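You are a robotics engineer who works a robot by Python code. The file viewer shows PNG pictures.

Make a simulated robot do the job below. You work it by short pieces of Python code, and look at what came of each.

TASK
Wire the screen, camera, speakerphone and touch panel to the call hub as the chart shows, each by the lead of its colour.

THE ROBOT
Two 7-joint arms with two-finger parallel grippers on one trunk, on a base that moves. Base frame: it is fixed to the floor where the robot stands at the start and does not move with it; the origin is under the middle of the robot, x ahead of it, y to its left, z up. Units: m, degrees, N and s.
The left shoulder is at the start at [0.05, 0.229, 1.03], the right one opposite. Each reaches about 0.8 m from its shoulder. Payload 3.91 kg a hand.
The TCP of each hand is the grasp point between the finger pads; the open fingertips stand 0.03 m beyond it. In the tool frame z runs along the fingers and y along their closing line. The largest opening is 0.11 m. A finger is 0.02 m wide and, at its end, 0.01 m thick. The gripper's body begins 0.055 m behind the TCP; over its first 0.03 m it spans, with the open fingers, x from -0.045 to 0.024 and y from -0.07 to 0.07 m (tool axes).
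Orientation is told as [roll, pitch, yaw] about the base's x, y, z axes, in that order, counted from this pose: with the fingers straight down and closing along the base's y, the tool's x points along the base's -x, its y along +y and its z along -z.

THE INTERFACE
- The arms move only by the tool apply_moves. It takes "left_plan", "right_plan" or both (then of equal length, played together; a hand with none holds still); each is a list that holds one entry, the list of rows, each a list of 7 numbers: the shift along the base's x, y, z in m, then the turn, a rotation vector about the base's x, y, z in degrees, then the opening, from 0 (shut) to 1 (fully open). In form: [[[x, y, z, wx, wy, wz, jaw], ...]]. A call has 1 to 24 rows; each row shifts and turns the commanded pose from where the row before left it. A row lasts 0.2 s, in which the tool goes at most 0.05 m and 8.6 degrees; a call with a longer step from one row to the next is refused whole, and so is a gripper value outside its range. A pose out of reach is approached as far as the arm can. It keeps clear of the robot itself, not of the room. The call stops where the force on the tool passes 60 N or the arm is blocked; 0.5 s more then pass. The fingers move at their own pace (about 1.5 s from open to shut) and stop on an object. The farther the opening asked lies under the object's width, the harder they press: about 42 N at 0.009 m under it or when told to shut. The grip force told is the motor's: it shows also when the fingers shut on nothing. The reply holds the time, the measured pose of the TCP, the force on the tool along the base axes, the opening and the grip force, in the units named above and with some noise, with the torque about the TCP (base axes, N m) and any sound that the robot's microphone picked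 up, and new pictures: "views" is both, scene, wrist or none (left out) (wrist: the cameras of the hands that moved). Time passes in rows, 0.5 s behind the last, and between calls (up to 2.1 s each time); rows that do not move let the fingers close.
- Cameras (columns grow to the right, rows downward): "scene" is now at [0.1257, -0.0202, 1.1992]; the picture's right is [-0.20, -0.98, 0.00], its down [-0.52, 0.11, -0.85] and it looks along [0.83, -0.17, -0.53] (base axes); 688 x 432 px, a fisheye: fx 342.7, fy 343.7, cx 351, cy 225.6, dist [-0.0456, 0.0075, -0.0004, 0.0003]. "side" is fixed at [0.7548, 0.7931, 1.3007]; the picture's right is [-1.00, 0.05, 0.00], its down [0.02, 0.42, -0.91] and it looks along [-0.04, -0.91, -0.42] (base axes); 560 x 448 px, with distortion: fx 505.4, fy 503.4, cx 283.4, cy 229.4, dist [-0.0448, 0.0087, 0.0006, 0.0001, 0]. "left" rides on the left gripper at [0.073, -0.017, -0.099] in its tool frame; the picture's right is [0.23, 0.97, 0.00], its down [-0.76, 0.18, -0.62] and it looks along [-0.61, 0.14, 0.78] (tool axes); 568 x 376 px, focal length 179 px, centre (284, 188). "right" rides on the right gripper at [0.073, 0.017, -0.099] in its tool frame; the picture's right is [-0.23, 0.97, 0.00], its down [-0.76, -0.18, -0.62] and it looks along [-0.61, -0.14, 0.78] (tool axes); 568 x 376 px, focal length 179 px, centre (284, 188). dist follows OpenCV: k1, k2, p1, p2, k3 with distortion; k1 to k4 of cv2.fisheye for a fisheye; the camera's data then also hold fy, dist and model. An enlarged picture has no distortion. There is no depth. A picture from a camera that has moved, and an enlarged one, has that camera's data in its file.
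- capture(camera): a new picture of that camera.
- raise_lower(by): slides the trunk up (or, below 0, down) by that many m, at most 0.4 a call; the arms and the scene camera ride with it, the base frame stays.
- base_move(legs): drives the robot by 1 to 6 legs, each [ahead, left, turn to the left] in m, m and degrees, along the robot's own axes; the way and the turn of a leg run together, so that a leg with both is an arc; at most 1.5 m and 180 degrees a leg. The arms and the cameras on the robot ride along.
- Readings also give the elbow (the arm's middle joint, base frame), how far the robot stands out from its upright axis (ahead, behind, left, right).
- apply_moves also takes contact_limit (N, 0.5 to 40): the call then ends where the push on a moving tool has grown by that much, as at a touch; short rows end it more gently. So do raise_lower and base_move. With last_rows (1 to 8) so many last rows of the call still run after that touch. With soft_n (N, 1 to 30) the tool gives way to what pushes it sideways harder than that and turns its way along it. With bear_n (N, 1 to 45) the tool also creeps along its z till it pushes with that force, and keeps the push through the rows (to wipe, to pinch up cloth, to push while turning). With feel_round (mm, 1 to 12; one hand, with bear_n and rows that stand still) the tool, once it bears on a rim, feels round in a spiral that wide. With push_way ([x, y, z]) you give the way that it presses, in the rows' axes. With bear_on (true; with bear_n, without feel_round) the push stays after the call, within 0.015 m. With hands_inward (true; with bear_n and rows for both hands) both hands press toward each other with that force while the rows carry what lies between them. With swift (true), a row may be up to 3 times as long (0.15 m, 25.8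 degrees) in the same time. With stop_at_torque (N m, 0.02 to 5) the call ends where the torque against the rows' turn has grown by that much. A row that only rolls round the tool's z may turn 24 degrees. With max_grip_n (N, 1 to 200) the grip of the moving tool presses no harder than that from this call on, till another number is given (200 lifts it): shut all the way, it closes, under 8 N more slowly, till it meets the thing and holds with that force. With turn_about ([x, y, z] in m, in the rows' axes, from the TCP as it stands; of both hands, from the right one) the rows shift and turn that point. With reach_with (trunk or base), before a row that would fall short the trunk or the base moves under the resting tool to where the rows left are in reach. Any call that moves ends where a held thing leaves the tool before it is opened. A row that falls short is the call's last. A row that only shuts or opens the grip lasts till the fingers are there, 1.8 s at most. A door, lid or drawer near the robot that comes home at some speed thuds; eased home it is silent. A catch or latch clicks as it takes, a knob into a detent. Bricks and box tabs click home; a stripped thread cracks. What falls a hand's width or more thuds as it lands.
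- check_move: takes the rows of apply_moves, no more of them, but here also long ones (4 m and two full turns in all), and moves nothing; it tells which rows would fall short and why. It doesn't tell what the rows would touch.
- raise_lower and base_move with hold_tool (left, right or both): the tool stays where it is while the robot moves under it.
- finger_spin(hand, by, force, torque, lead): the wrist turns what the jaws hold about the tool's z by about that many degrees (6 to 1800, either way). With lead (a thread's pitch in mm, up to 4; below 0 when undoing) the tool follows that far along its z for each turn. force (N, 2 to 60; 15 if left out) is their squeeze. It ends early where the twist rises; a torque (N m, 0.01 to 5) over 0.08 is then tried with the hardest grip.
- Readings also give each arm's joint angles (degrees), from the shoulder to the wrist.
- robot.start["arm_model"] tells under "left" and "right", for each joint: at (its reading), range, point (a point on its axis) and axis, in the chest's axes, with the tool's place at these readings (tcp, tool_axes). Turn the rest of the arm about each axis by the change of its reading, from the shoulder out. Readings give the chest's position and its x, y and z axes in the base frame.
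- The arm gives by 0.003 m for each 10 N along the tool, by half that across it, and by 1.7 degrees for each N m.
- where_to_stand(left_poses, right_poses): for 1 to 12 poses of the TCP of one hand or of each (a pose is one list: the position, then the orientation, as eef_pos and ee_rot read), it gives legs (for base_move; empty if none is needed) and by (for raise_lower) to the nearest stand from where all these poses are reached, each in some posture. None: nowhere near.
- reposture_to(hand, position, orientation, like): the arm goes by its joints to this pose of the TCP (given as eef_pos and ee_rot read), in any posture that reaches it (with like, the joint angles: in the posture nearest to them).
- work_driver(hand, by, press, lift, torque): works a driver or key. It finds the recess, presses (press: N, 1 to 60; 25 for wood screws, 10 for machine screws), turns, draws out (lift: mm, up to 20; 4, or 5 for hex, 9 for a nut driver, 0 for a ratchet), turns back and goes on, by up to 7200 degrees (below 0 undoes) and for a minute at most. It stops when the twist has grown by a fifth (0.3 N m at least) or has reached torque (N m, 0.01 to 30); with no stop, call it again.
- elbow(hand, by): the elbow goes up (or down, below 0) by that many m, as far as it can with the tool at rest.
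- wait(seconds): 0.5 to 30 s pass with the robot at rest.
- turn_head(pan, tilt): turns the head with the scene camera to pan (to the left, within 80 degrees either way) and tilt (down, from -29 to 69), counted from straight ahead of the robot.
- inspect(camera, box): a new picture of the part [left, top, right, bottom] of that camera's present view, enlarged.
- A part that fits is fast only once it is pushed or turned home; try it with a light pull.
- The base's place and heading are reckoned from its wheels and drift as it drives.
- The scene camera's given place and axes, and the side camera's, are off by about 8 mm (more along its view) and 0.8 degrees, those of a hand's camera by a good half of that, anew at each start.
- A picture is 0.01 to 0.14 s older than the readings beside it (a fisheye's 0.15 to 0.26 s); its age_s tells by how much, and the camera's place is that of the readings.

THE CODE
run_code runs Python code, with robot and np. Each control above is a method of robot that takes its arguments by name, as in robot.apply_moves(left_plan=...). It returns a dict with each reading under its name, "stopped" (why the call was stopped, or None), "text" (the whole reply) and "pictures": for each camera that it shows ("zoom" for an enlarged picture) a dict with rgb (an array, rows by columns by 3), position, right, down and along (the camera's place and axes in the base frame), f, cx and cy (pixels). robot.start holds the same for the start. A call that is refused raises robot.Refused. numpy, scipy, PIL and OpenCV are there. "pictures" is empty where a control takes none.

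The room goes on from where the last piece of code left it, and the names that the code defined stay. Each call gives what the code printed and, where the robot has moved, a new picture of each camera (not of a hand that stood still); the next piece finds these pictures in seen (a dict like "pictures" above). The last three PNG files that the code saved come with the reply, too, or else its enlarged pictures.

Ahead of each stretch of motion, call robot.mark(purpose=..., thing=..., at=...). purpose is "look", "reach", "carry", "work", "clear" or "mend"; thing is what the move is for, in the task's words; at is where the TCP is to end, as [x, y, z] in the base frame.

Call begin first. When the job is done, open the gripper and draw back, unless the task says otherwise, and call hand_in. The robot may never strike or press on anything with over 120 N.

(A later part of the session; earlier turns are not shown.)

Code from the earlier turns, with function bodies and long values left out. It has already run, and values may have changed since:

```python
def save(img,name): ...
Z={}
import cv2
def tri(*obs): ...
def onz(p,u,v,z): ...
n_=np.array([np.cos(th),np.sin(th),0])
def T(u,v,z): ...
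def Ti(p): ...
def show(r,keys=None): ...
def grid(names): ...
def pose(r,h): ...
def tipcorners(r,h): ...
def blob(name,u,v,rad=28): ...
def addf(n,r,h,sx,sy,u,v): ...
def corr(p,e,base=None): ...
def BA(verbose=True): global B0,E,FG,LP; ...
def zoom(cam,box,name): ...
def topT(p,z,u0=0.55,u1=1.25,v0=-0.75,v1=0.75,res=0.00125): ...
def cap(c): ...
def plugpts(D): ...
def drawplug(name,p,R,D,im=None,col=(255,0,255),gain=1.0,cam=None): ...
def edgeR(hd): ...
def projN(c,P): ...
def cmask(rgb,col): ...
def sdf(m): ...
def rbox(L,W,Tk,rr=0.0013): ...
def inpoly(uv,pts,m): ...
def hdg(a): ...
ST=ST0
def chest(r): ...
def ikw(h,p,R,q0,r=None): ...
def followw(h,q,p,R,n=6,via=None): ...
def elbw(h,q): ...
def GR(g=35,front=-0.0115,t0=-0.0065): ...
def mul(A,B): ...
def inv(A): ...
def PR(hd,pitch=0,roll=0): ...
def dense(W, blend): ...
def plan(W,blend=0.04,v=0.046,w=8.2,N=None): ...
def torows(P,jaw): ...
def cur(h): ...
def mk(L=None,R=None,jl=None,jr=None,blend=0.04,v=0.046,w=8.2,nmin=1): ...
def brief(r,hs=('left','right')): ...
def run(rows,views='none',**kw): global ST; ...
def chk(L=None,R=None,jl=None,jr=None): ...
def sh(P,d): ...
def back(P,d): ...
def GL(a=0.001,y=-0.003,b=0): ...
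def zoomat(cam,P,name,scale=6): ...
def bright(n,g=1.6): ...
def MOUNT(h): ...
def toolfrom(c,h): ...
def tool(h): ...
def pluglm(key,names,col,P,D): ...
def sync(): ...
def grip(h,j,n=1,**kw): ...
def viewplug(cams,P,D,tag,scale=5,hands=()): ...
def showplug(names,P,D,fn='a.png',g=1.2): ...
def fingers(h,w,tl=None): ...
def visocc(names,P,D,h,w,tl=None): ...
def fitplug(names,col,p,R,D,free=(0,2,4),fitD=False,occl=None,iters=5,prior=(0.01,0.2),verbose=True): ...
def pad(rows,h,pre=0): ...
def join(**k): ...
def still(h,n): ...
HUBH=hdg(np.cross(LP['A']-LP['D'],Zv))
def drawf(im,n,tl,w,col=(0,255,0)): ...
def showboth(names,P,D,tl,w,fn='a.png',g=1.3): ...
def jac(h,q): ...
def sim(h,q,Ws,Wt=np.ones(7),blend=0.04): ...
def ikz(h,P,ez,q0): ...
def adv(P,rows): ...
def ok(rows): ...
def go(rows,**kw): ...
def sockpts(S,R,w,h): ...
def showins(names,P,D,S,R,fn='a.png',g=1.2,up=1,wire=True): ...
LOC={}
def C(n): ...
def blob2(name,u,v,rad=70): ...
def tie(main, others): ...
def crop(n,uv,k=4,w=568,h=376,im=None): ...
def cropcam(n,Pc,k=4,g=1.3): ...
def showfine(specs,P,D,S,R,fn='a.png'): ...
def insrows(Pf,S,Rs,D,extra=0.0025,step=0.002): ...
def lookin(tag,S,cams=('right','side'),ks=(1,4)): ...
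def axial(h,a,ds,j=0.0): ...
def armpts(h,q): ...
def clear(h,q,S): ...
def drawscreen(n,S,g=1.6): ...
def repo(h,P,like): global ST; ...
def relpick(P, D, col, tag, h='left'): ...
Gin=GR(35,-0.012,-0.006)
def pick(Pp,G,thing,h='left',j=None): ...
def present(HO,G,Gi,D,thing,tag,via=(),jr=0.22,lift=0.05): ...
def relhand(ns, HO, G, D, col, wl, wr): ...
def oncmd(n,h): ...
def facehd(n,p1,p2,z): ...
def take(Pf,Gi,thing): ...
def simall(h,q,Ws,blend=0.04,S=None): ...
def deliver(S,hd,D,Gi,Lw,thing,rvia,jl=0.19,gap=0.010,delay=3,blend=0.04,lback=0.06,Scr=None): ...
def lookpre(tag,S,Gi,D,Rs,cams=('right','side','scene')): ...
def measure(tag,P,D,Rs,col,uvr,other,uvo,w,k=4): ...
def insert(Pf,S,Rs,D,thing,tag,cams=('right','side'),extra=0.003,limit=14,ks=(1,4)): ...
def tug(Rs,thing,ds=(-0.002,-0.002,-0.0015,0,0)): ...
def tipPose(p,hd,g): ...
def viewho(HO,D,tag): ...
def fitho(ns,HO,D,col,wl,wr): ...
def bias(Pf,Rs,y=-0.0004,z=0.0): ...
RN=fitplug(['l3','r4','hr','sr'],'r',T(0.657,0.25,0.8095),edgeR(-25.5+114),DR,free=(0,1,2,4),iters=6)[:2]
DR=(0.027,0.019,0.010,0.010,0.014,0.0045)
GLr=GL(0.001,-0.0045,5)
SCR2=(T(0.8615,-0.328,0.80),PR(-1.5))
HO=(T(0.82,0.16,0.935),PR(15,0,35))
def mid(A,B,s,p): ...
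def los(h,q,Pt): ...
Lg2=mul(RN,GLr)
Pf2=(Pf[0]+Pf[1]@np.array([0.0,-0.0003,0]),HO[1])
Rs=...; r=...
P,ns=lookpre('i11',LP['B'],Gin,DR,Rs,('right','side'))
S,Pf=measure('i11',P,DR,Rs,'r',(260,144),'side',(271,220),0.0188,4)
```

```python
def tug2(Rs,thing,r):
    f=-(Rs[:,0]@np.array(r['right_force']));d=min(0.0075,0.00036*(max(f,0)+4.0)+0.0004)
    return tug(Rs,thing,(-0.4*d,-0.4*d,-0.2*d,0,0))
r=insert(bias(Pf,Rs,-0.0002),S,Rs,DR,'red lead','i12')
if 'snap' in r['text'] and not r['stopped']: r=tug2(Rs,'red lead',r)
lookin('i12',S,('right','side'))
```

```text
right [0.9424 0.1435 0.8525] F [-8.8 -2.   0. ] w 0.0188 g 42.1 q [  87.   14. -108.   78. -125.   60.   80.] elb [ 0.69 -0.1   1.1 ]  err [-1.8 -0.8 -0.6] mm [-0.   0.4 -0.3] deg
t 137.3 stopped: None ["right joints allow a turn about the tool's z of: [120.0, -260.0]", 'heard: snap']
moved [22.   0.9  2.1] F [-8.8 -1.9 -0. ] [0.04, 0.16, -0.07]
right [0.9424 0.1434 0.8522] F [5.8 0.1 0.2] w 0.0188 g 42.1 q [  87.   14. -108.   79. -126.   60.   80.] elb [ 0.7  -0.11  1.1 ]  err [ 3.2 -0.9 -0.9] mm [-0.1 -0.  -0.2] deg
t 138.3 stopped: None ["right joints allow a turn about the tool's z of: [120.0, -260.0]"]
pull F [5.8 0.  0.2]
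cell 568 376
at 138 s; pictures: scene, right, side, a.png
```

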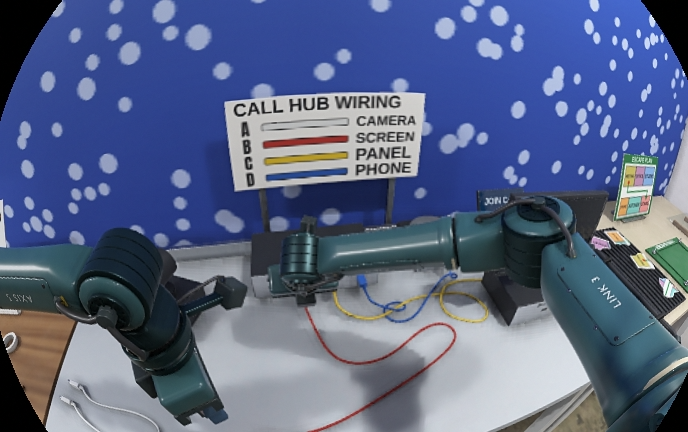

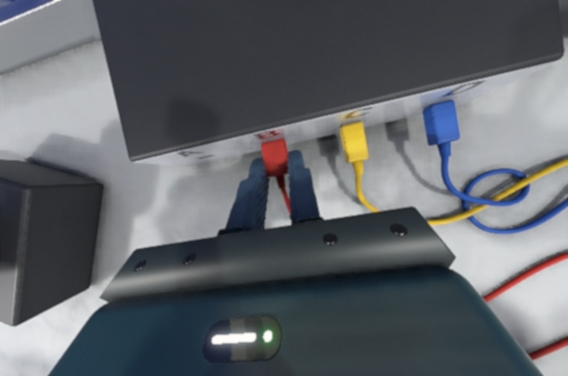

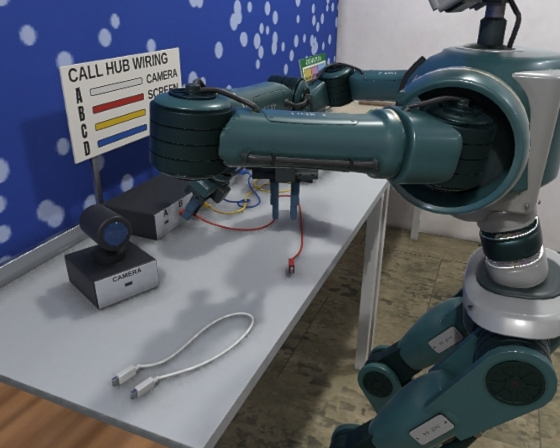

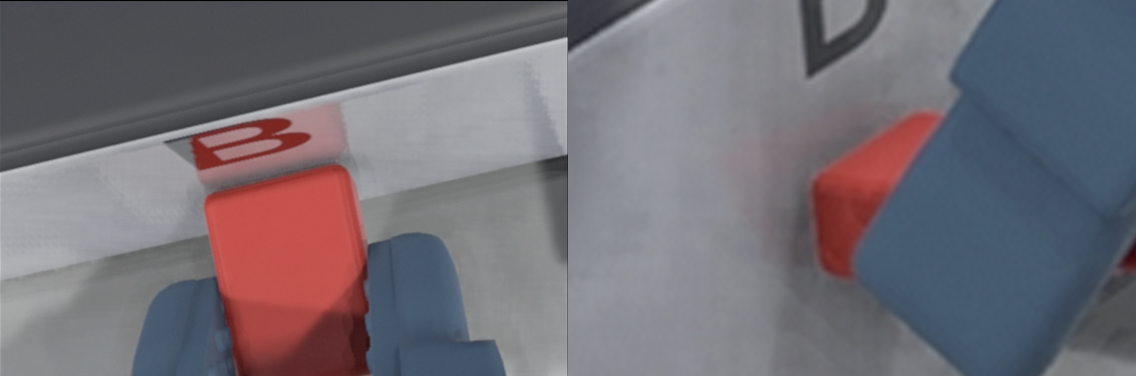

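```python
DR=(0.027,0.019,0.010,0.009,0.014,0.0045)
RN2=relpick(RN,DR,'r','p6')
HO=(T(0.80,0.05,0.93),PR(15,0,35));Lho=mul(HO,GLr);Rho=mul(HO,Gin)
Lg=mul(RN2,GLr)
robot.mark(purpose='clear',thing='red lead',at=list(back(cur('right'),0.06)[0]))
r=grip('right',0.27)
WR=[back(cur('right'),0.06),back(Rho,0.10)]
q=simall('right',ST['right_joint angles'],WR,0.04,SCR2)
Ss=SCR2[0]+SCR2[1]@np.array([-0.069,0,0.032]);Rsn=mul((Ss-0.02*n_,PR(-1.5)),Gin)
q=sim('right',q,[back(Rho,0.035),Rho]);print(q);q=sim('right',q[0],[sh(Rsn,T(-0.02,0.1,0.05)),Rsn]);print(q,clear('right',q[0],SCR2))
robot.mark(purpose='reach',thing='red lead',at=list(Lg[0]))
a=mk([sh(Lg,[0,0,0.06]),sh(Lg,[0,0,0.025])],blend=0.02,v=0.035)['left'];b=mk(None,WR)['right']
r=go(join(left=a,right=b))
RN3=relpick(RN2,DR,'r','p7')
```

```text
fit median mm 0.15 n [83] d [ 2.87  0.   -0.64] [0.   0.17 0.  ] 
cell 568 376
pick [0.655  0.2524 0.8093] 113.9 tool off [ 1.5 -0.7 -0.6]
right [0.9425 0.1434 0.8522] F [0.  0.9 0.2] w 0.0296 g 0.0 q [  87.   14. -108.   78. -126.   60.   80.] elb [ 0.7  -0.11  1.1 ]  err [ 3.3 -0.9 -0.9] mm [ 0.1  0.  -0.2] deg
t 139.3 stopped: None ["right joints allow a turn about the tool's z of: [120.0, -260.0]"]
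right end q [100.  87. -98. 135. -82.  44.  43.] margin 9 j6min 44 screen clearance 0.121 elbow [ 0.43 -0.36  1.13]
(array([  91.6903,   69.122 , -103.6905,  128.3306, -105.2512,   32.7126,   61.537 ]), np.float64(8.755376673680075), np.float64(32.712581670474854))
(array([  88.0915,  101.0998, -111.574 ,  110.391 , -111.276 ,   34.3409,   21.403 ]), np.float64(10.551319474507665), np.float64(32.71258167182729)) [np.float64(0.417), np.float64(0.167), np.float64(0.115)]
left [0.6528 0.2542 0.8588] F [-1.1  0.6 -0.8] w 0.0206 g 0.1 q [  86.   34. -103.  128. -105.   76.   30.] elb [0.65 0.57 1.1 ]  err [-0.7 -1.5 -0.9] mm [-0.2 -0.2  0. ] deg
right [ 0.7223 -0.0281  1.012 ] F [-0.3 -0.8  0.1] w 0.0296 g 0.1 q [ 98.  87. -96. 136. -83.  44.  44.] elb [ 0.43 -0.36  1.13]  err [-1.   2.1 -0.3] mm [-0.   0.  -0.2] deg
t 141.7 stopped: None ["left joints allow a turn about the tool's z of: [200.0, -160.0]", "right joints allow a turn about the tool's z of: [120.0, -210.0]"]
fit median mm 0.14 n [114] d [-0.75  0.    0.96] [0.   0.14 0.  ] 
cell 568 376
pick [0.6562 0.2521 0.8093] 114.0 tool off [-0.3 -0.6 -1.2]
at 142 s; pictures: scene, right, left, side, a.png
```

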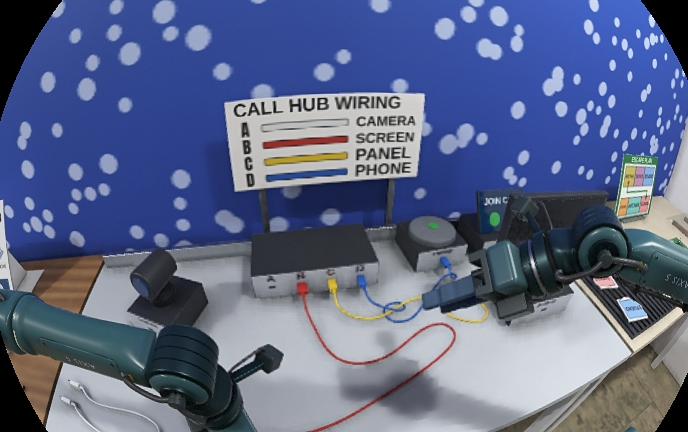

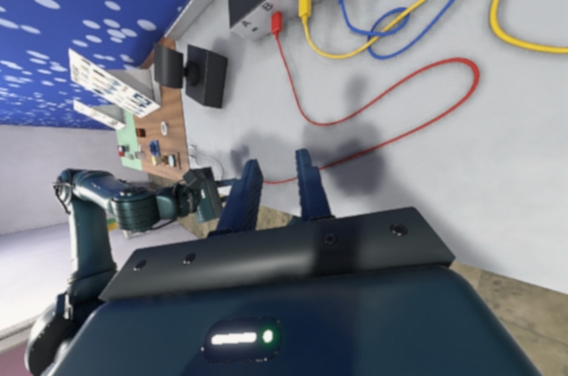

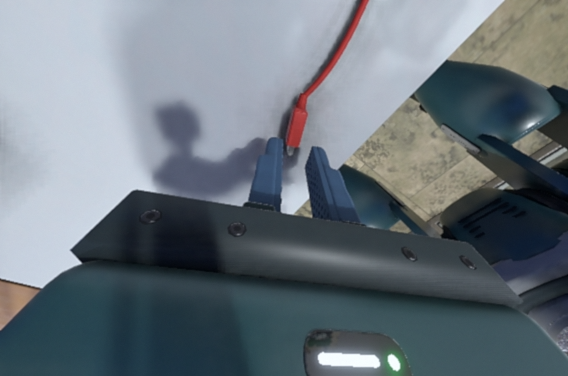

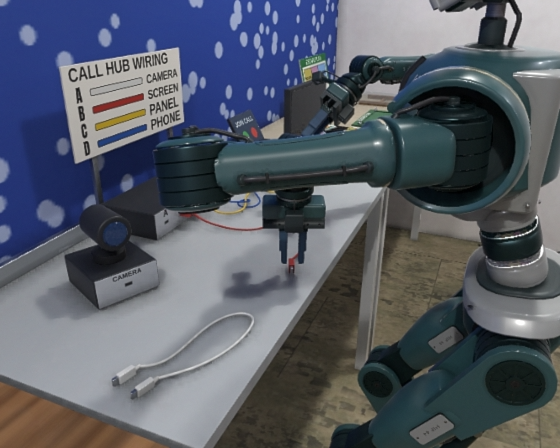

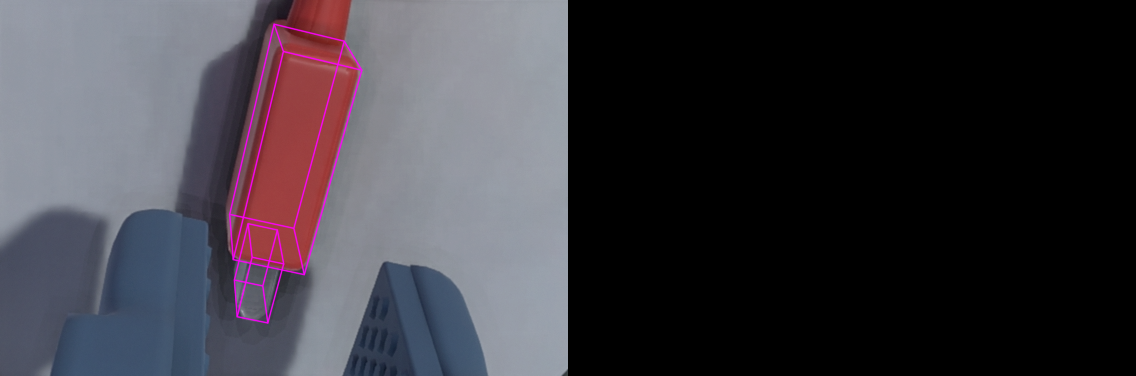

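```python
zoomat('scene',Ss,'n5',5)
Lg=mul(RN3,GLr);robot.mark(purpose='reach',thing='red lead',at=list(Lg[0]))
r=go(mk([Lg],v=0.015))
if r['stopped'] or np.linalg.norm(r['left_force'])>4: raise RuntimeError('touch')
r=grip('left',0.0)
WL=[sh(cur('left'),T(0.005,0,0.06)),Lho];WR=[back(Rho,0.035)]
simall('left',ST['left_joint angles'],WL)
robot.mark(purpose='carry',thing='red lead',at=list(Lho[0]))
r=go(mk(WL,WR,blend=0.05))
ns=viewho(HO,DR,'h8');Pf=fitho(ns,HO,DR,'r',0.0097,0.0297)
print('screen socket',Ti(Ss),Ti(onz(C('t2'),*blob2('t2',333,404,25),0.832)),facehd('t2',(219,389),(474,355),0.8587),facehd('t2',(189,454),(433,420),0.803))
```

```text
left [0.6546 0.2536 0.834 ] F [-0.3  0.8  0.3] w 0.0206 g 0.0 q [  83.   33. -105.  126. -109.   74.   30.] elb [0.65 0.56 1.09]  err [-0.1 -1.8 -0.7] mm [-0.1 -0.1  0.3] deg
t 142.7 stopped: None ["left joints allow a turn about the tool's z of: [210.0, -150.0]"]
left [0.6547 0.2537 0.834 ] F [ 0.5  1.  -0.7] w 0.0097 g 42.3 q [  83.   33. -105.  126. -109.   74.   30.] elb [0.65 0.56 1.09]  err [-0.  -1.7 -0.7] mm [-0.1 -0.1  0.3] deg
t 143.5 stopped: None ["left joints allow a turn about the tool's z of: [210.0, -150.0]"]
left end q [  86.   21.  -99.   97.  -84.   26. -100.] margin 16 j6min 25 screen clearance 9 elbow [0.68 0.5  1.11]
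left [0.797  0.0702 0.9441] F [ 0.3 -0.5 -0.4] w 0.0097 g 42.1 q [  86.   21.  -99.   96.  -83.   25. -100.] elb [0.68 0.5  1.11]  err [-1.1 -0.9 -0.5] mm [-0.4  0.3  0. ] deg
right [0.7512 0.0092 0.967 ] F [-1.4  0.1 -0.6] w 0.0296 g 0.0 q [ 92.  76. -99. 132. -98.  36.  55.] elb [ 0.49 -0.34  1.13]  err [-0.3  0.3 -1.7] mm [-0.   0.1 -0.4] deg
t 147.2 stopped: None ["left joints allow a turn about the tool's z of: [70.0, -360.0]", "right joints allow a turn about the tool's z of: [110.0, -220.0]"]
fit median mm 0.13 n [69, 70] d [-0.33  1.05  0.38] [-0.06  0.16  0.46] 
fit median mm 0.08 n [71] d [-0.32 -0.01  0.  ] [0.   0.   0.04] 
against plan [-0.65  1.04  0.39] [-0.06  0.16  0.5 ]
t2 blob 149 333.0 403.8
screen socket [ 0.7925 -0.3262  0.832 ] [ 0.7925 -0.3267  0.832 ] -1.6361077775078674 -1.8774835471180618
at 147 s; pictures: scene, right, left, side, a.png
```

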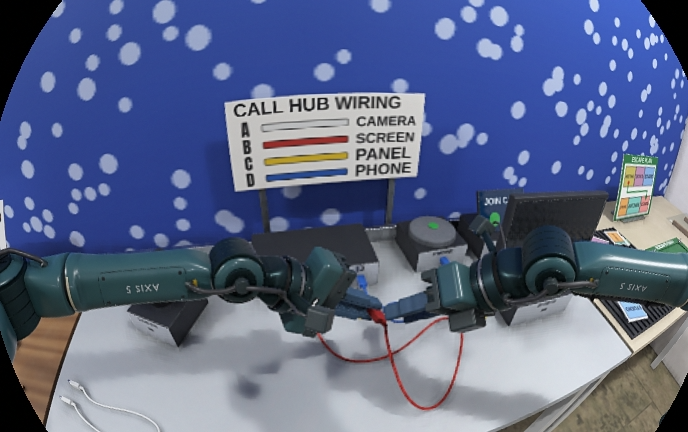

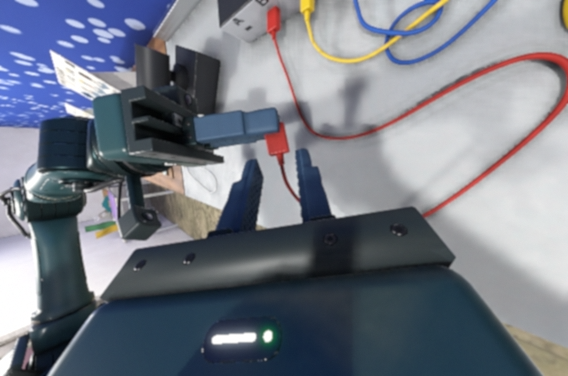

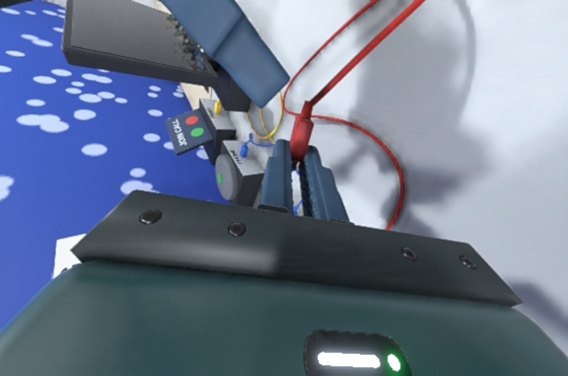

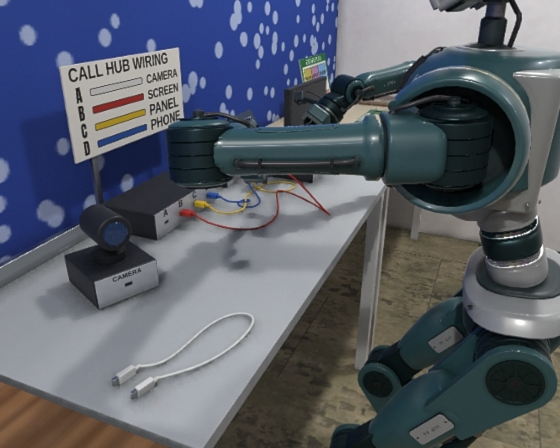

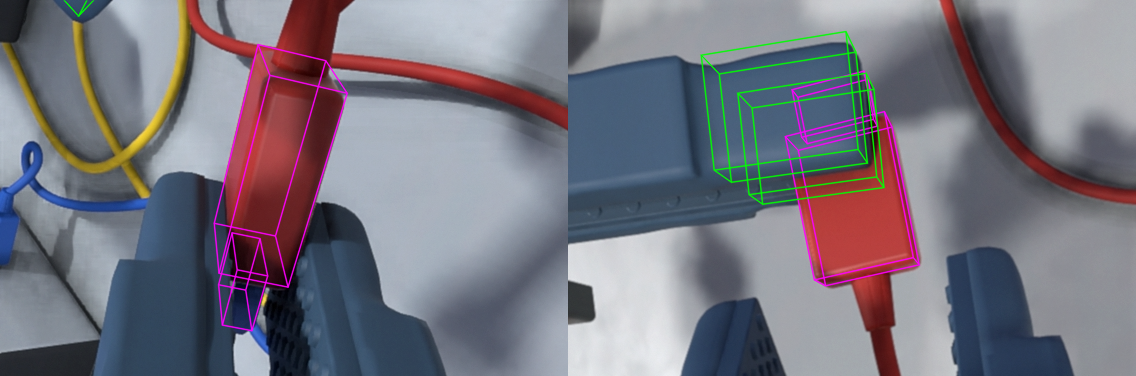

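```python
zoomat('scene',T(0.74,0.64,0.81),'w1',5);zoomat('side',T(0.74,0.64,0.81),'w2',6)
save(grid(['lw','lc','w2','sc']),'a.png');save(grid(['w1','sc1']),'b.png')
s0=corr(robot.start['pictures']['scene'],E['scene'],B0)
im=cv2.resize(s0['rgb'][200:420,120:300],None,fx=4,fy=4,interpolation=cv2.INTER_CUBIC);save(im,'c.png')
print(Ti(LP['cam']))
```

```text
cell 568 445
cell 688 688
[0.8832 0.4501 0.8307]
at 147 s; pictures: a.png, b.png, c.png
```

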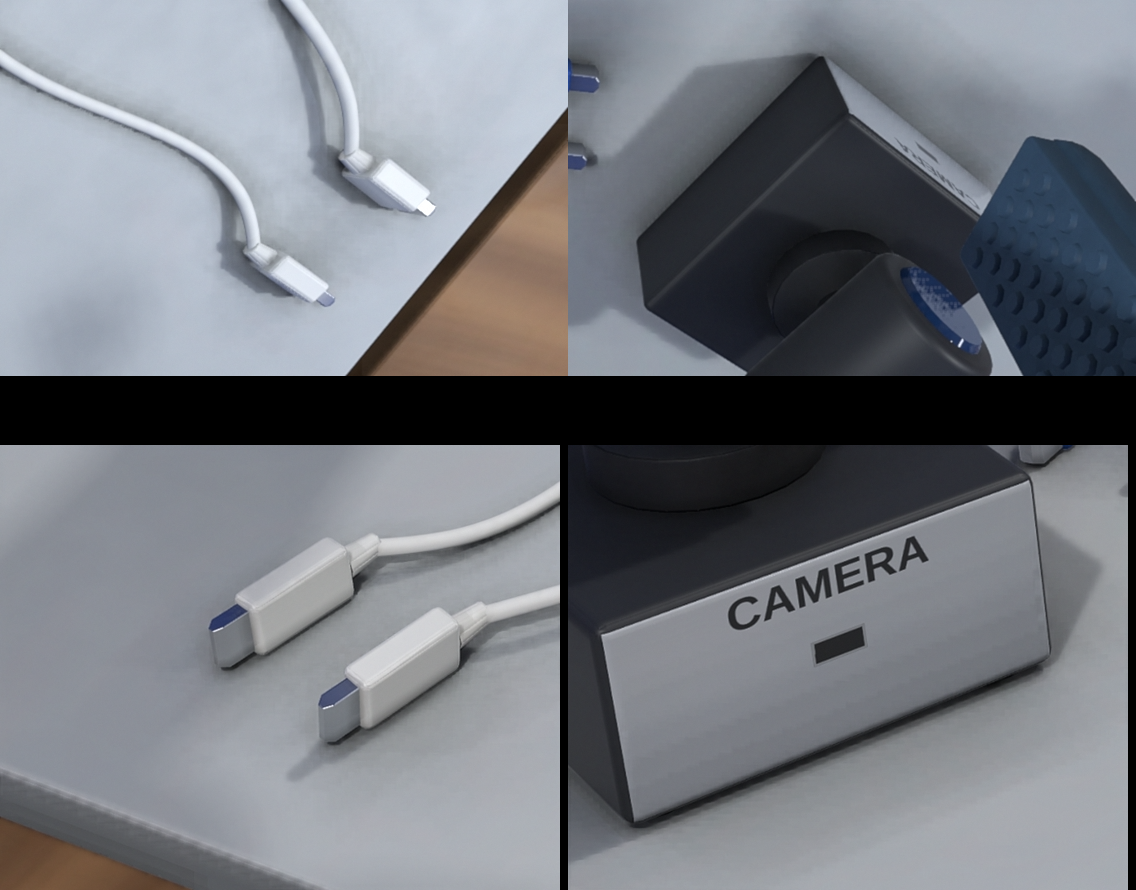

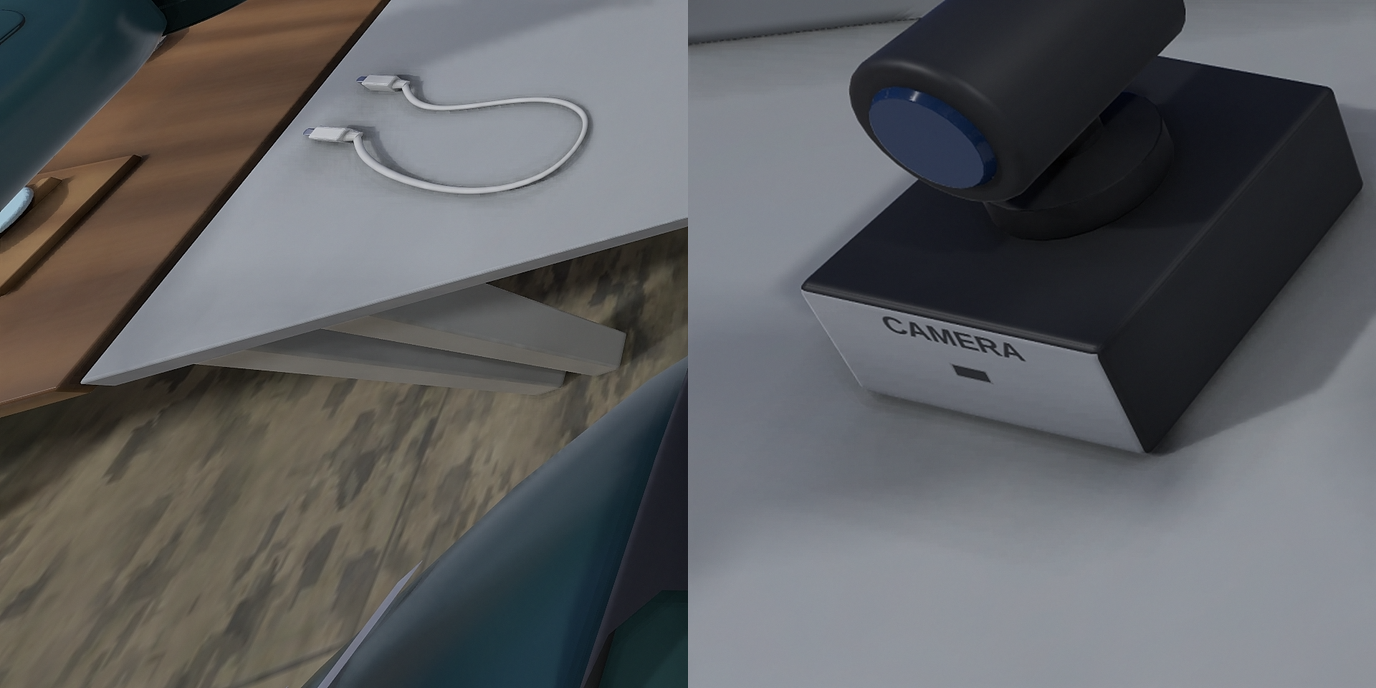

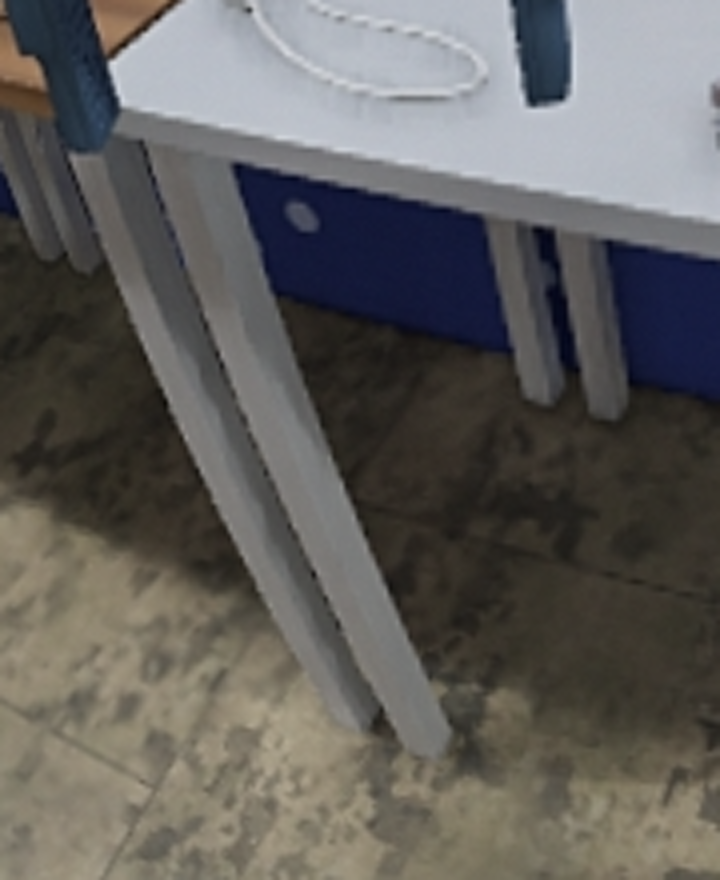

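```python
print('leg',Ti(onz(C('w1'),618,370,0)),Ti(onz(C('w1'),626,333,0)),Ti(onz(s0,120+437/4,200+758/4,0)))
print('cam face',facehd('sc1',(114,291),(410,354),0.8587),facehd('sc1',(175,386),(457,452),0.803),facehd('sc',(33,188),(462,35),0.8587),facehd('sc',(68,376),(482,208),0.803))
print('lens',Ti(tri((C('sc1'),240,140),(C('lc'),372,308))[0]))
for nm,pts in [('far',[('w2',243,156),('lw',321,291)]),('far rear',[('w2',336,99),('lw',275,259)]),('near',[('w2',353,226),('lw',421,197)]),('near rear',[('w2',446,169),('lw',382,165)])]:
    p,e=tri(*[(C(n),u,v) for n,u,v in pts]);print(nm,Ti(p),e,Ti(onz(C('w2'),*pts[0][1:],0.8155)))
_ST=ST
def simat(cu,cv,h,q,Ws):
    global ST
    ST=dict(_ST);ST['chest position']=list(T(cu,cv,1.129));o=sim(h,q,Ws);e=elbw(h,o[0]);ST=_ST;return o,e
for cu,cv in [(0.33,0.34),(0.33,0.38),(0.31,0.42)]:
    H=(T(cu+0.46,cv+0.0,0.93),PR(10,0,35));qh_=ikz('right',mul((T(0.336+0.46,0.179,0.93),PR(10,0,35)),Gin),1.13,[85,50,-95,125,-118,43,82])
    Rc=mul((LP['cam'],PR(-22)),Gin);Ra=mul((LP['A'],PR(1)),Gin)
    for nm,Rt in(('cam',Rc),('A',Ra)):
        (q,m,j),e=simat(cu,cv,'right',qh_,[sh(Rt,T(-0.05,0,0.02)),Rt]);print(cu,cv,nm,q.round(),round(m),round(j),e.round(2))
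```

```text
leg [0.6262 0.6232 0.    ] [0.6669 0.6231 0.    ] [0.6326 0.6279 0.    ]
cam face -23.49608339589881 -24.035232839871032 -24.257459647336265 -23.134372391242337
lens [0.9082 0.4433 0.9153]
far [0.7586 0.632  0.8142] [0.0008, 0.0008] [0.7585 0.633  0.8155]
far rear [0.7522 0.6055 0.8128] [0.0012, 0.0012] [0.7513 0.6079 0.8155]
near [0.7183 0.6414 0.8153] [0.0014, 0.0014] [0.7199 0.6416 0.8155]
near rear [0.7113 0.617  0.8151] [0.0008, 0.0008] [0.7119 0.6174 0.8155]
0.33 0.34 cam [  84.  -18. -109.   59. -121.   81.  108.] 5 46 [0.67 0.23 1.09]
0.33 0.34 A [  93.   28. -117.   86. -124.   50.   78.] 16 46 [ 0.66 -0.02  1.13]
0.33 0.38 cam [  86.  -10. -109.   70. -122.   82.  111.] 13 46 [0.68 0.23 1.1 ]
0.33 0.38 A [  94.   34. -119.   88. -123.   47.   74.] 16 46 [ 0.65 -0.    1.14]
0.31 0.42 cam [  87.   -4. -110.   74. -123.   80.  109.] 16 46 [0.67 0.23 1.1 ]
0.31 0.42 A [  94.   36. -120.   83. -119.   42.   66.] 16 42 [0.62 0.02 1.14]
at 147 s; pictures: none, as the robot has not moved
```

```python
print('wheel',Ti(onz(C('t5'),112,425,0.12)),Ti(onz(C('t5'),135,440,0.1)))
DW=(0.027,0.0155,0.008,0.011,0.012,0.0045)
WF=(T(0.7588,0.634,0.8078),edgeR(-25.5+75));WN=(T(0.7195,0.643,0.8078),edgeR(-25.5+73.5))
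for n in('w2','lw'): Z['o'+n]=dict(rgb=drawplug(n,*WN,DW,im=drawplug(n,*WF,DW)))
save(grid(['ow2','olw']),'b.png')
DELTA=T(-0.02,0.178,0)
GLw=GL(0.001,-0.0033,5);Lg=mul(WF,GLw);Lwait=sh(Lg,-DELTA+[0,0,0.10])
Pf2=(Pf[0]+Pf[1]@np.array([-0.0003,-0.0003,0]),HO[1])
r=take(Pf2,Gin,'red lead')
if not 0.0175<r['right_width']<0.0205: raise RuntimeError('grip')
Gd=GR(35,-0.012,-0.005)
r,Rs=deliver(T(0.7925,-0.3262,0.8325),-1.7,DR,Gd,[Lwait],'red lead',[(-0.035,0.09,0.055)],Scr=SCR2,delay=3,blend=0.05)
P,ns=lookpre('i13',Ss,Gd,DR,Rs,('right','scene'))
```

```text
wheel [ 0.5522 -0.0248  0.12  ] [ 0.5196 -0.0762  0.1   ]
cell 568 445
right [0.7668 0.0304 0.9456] F [ 0.2 -0.2  0.5] w 0.0296 g 0.0 q [  91.   69. -103.  128. -106.   33.   63.] elb [ 0.52 -0.33  1.12]  err [ 1.2  0.2 -0.4] mm [ 0.1  0.1 -0.3] deg
t 148.3 stopped: None ["right joints allow a turn about the tool's z of: [110.0, -250.0]"]
right [0.7668 0.03   0.9456] F [-0.4 -0.8  0.8] w 0.0191 g 42.2 q [  91.   69. -103.  128. -106.   33.   62.] elb [ 0.52 -0.33  1.12]  err [ 1.1 -0.1 -0.4] mm [-0.1  0.2 -0.2] deg
t 148.8 stopped: None ["right joints allow a turn about the tool's z of: [110.0, -250.0]"]
left F [0.4, 0.8, 0.1]
left end q [ 110.   58. -117.  105.  -77.   76.  -63.] margin 30 j6min 25 screen clearance 9 elbow [0.56 0.66 1.18]
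right end q [  87.  101. -111.  110. -112.   34.   22.] margin 9 j6min 33 screen clearance 0.114 elbow [ 0.35 -0.36  1.12]
left [0.7976 0.0695 0.944 ] F [-0.7 -0.3 -0.1] w 0.0207 g 0.0 q [  86.   21.  -99.   96.  -83.   25. -100.] elb [0.68 0.5  1.11]  err [-0.5 -1.5 -0.6] mm [-0.3  0.3  0. ] deg
t 149.4 stopped: None ["left joints allow a turn about the tool's z of: [70.0, -360.0]"]
left [0.7795 0.4566 0.9339] F [-0.1  0.5 -0.6] w 0.0207 g 0.1 q [ 112.   57. -119.  105.  -76.   75.  -63.] elb [0.56 0.66 1.18]  err [-0.3 -2.9 -0.5] mm [-0.4 -0.1  0.3] deg
right [ 0.7369 -0.3243  0.8526] F [ 0.1  0.6 -0.8] w 0.0187 g 42.1 q [  86.  101. -109.  110. -111.   34.   22.] elb [ 0.35 -0.36  1.12]  err [0.8 0.2 0.5] mm [ 0.2 -0.1  0. ] deg
t 152.5 stopped: None ["left joints allow a turn about the tool's z of: [110.0, -240.0]", "right joints allow a turn about the tool's z of: [150.0, -190.0]"]
cell 688 688
i13right socket at [277. 126.]
i13scene socket at [293. 304.]
at 152 s; pictures: scene, right, left, side, b.png, a.png
```

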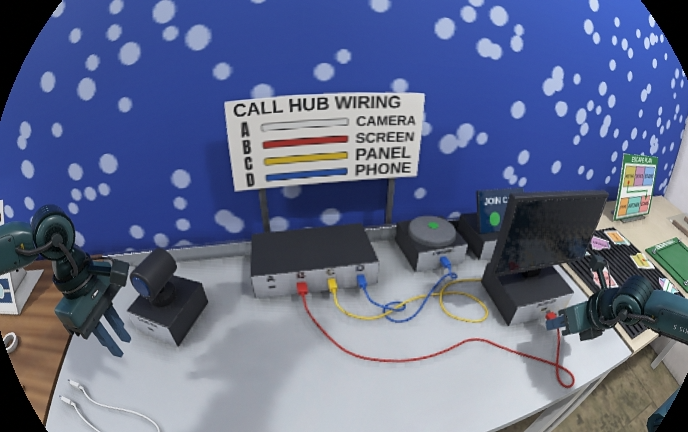

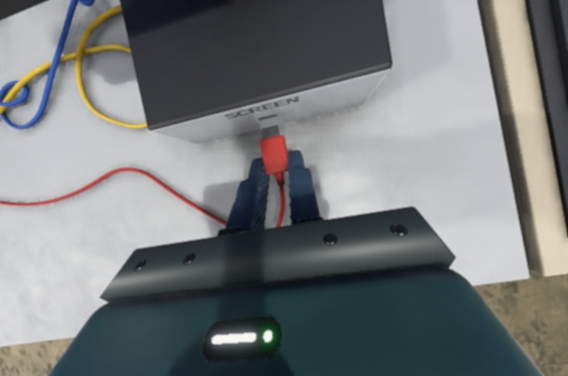

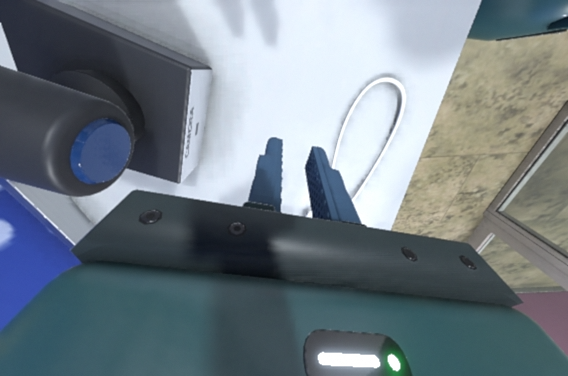

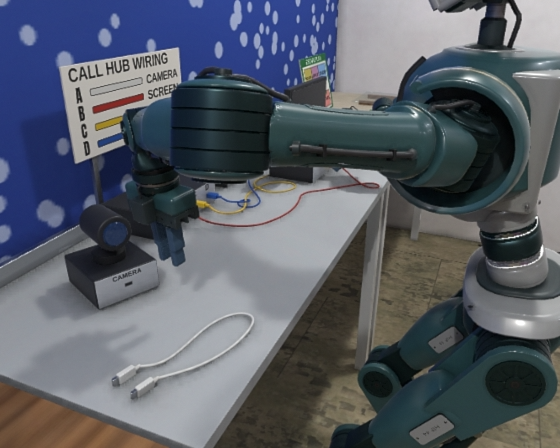

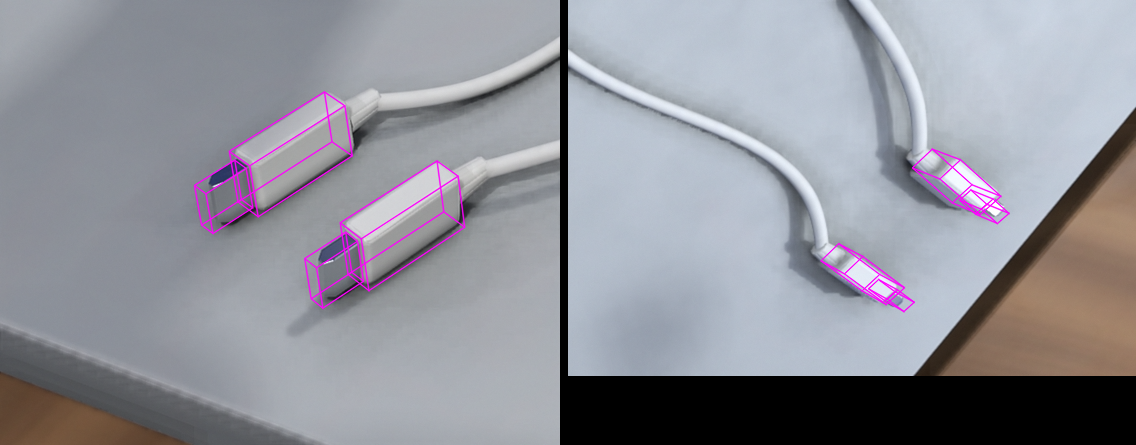

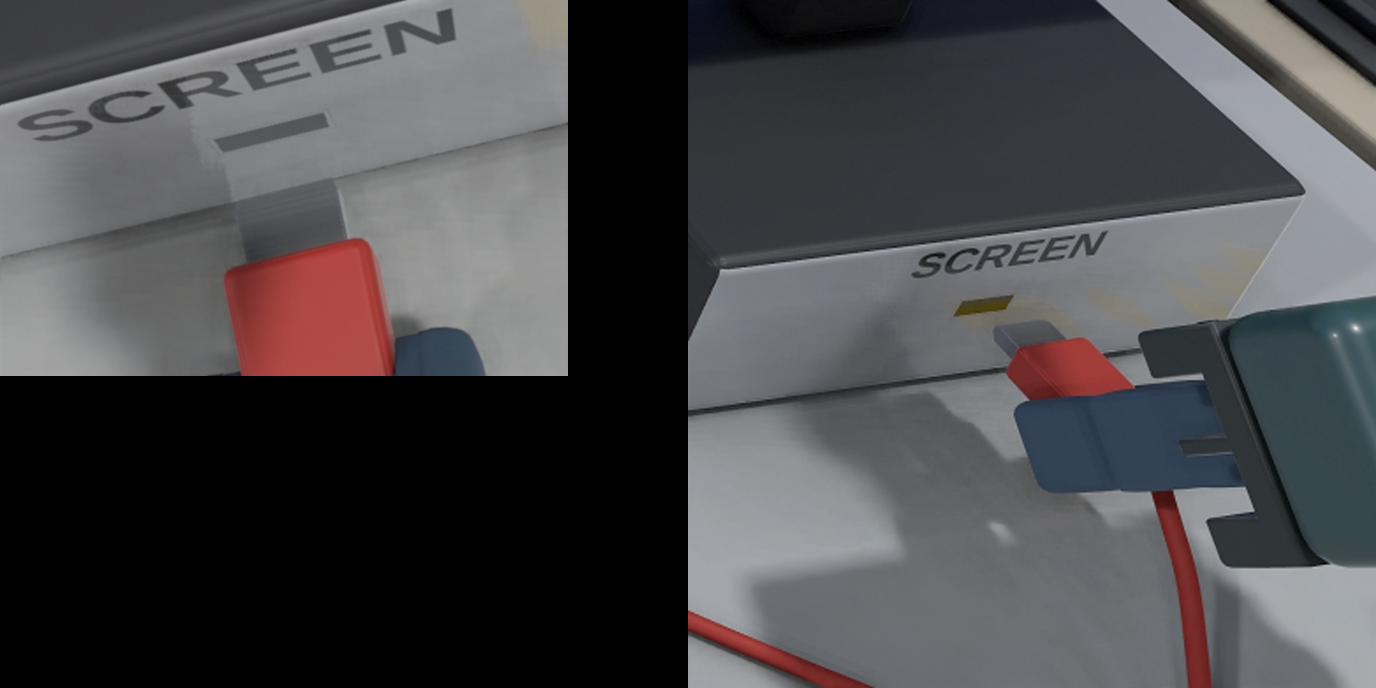

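```python
S,Pf=measure('i13',P,DR,Rs,'r',(272,133),'scene',(296,305),0.0188,3)
```

```text
i13right blob 1694 271.9 132.4
i13scene blob 736 295.1 305.2
socket [ 0.7915 -0.3255  0.833 ] shifts [array([-0.,  0., -0.])]
fit median mm 0.21 n [65, 54] d [-0.13 -0.18  3.64] [-0.    0.54  0.04] 
plug in socket frame [-18.07  -0.83   3.12] [-0.    0.54  0.04]
cell 568 376
at 152 s; pictures: a.png
```

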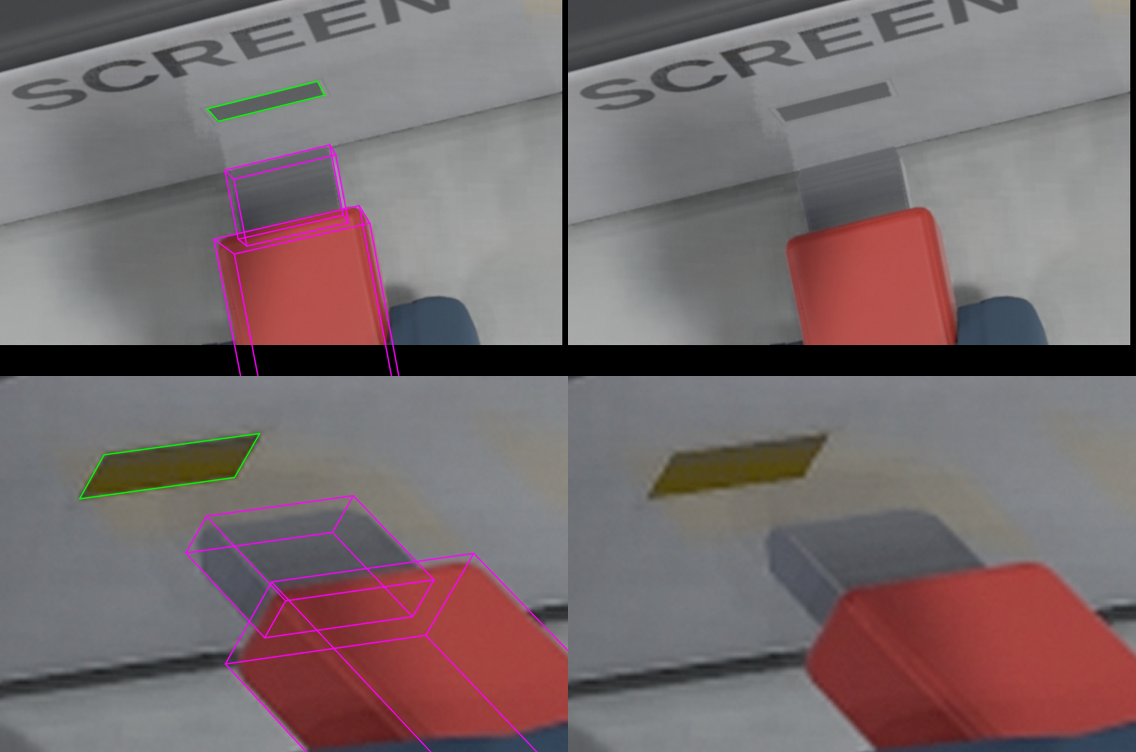

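```python
def inhand(n,col,D,w):
    tl=toolfrom(Z[n],'right');P_=mul(tl,inv(Gin))
    Pq=fitplug([n],col,*P_,D,free=(0,1,2),occl=fingers('right',w,tl),prior=(0.02,0.1),iters=6)[:2]
inhand('i11right','r',DR,0.0188);inhand('i13right','r',DR,0.0188)
zoom('right',[227,120,322,183],'i13b');zoom('scene',[525,295,585,345],'i13c');oncmd('i13b','right');LOC['i13c']=LOC['i13scene']
c=C('i12right');print(Z['i12right']['cx'],Z['i12right']['cy'],Z['i13b']['cx'],Z['i13b']['cy'])
def warpto(a,b):
    k=Z[b]['f']/Z[a]['f'];M=np.array([[k,0,Z[b]['cx']-k*Z[a]['cx']],[0,k,Z[b]['cy']-k*Z[a]['cy']]]);return cv2.warpAffine(Z[a]['rgb'],M,(568,376))
save(np.hstack([warpto('i12right','i13b'),Z['i13b']['rgb']]),'a.png')
im=drawf(drawplug('i13c',*Pf,DR,gain=1.3),'i13c',cur('right'),0.0188);save(im,'b.png')
```

```text
fit median mm 0.07 n [54] d [-1.72  0.11 -0.49] [0. 0. 0.] 
fit median mm 0.07 n [64] d [0.61 0.16 1.07] [0. 0. 0.] 
343.7 459.6 340.7 405.8
at 152 s; pictures: a.png, b.png
```

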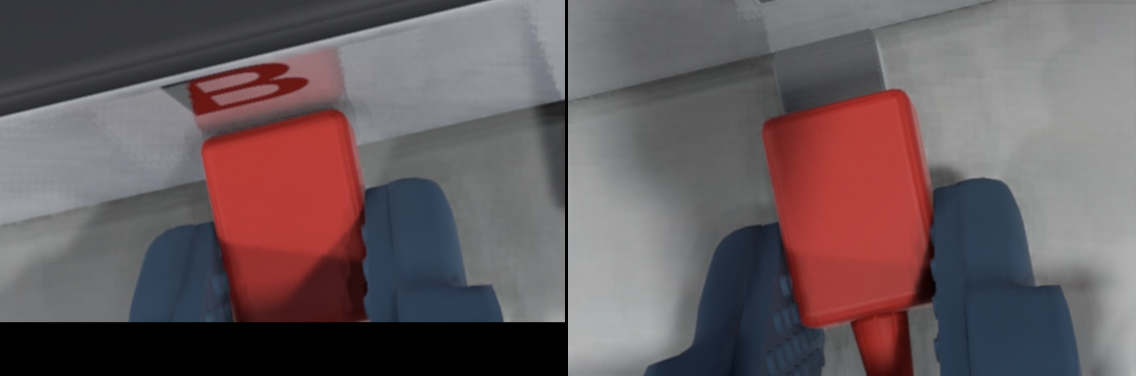

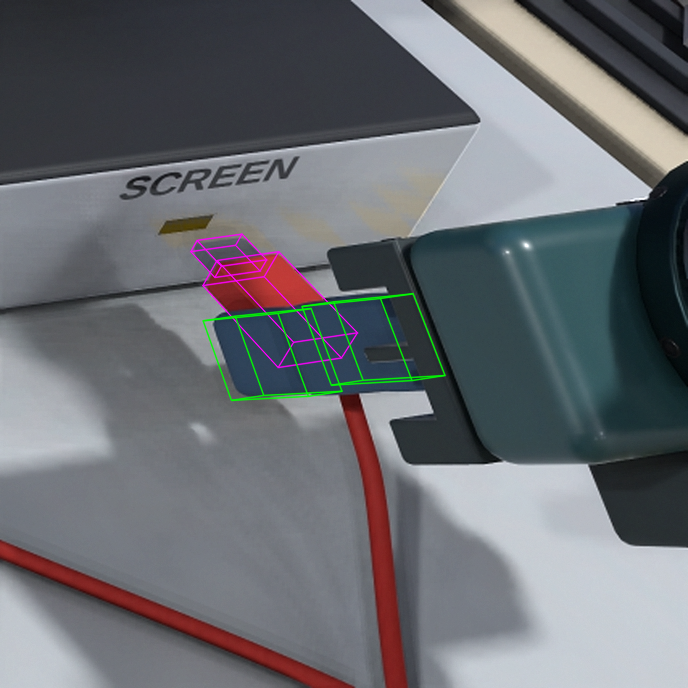

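```python
r=insert(bias(Pf,Rs,0.0,-0.0003),S,Rs,DR,'red lead','i14',limit=13)
if 'snap' in r['text'] and not r['stopped']: r=tug2(Rs,'red lead',r)
lookin('i14',S,('right','scene'),(1,3))
```

```text
right [ 0.7554 -0.3239  0.8488] F [-7.9  1.   2.5] w 0.0187 g 41.5 q [  85.   97. -109.  107. -111.   34.   23.] elb [ 0.37 -0.36  1.12]  err [-1.8  0.4 -0.5] mm [ 0.2 -0.  -0.1] deg
t 155.1 stopped: None ["right joints allow a turn about the tool's z of: [150.0, -190.0]", 'heard: snap']
moved [19.3  1.2 -3.3] F [-7.9  0.8  2.5] [0.01, 0.0, 0.01]
right [ 0.7553 -0.3239  0.8484] F [ 4.3 -1.6  1.5] w 0.0187 g 41.9 q [  85.   98. -109.  108. -111.   33.   23.] elb [ 0.37 -0.36  1.12]  err [ 2.8  0.3 -0.9] mm [ 0.1 -0.5  0.1] deg
t 156.3 stopped: None ["right joints allow a turn about the tool's z of: [150.0, -190.0]"]
pull F [ 4.4 -1.5  1.5]
cell 568 376
at 156 s; pictures: scene, right, side, a.png
```

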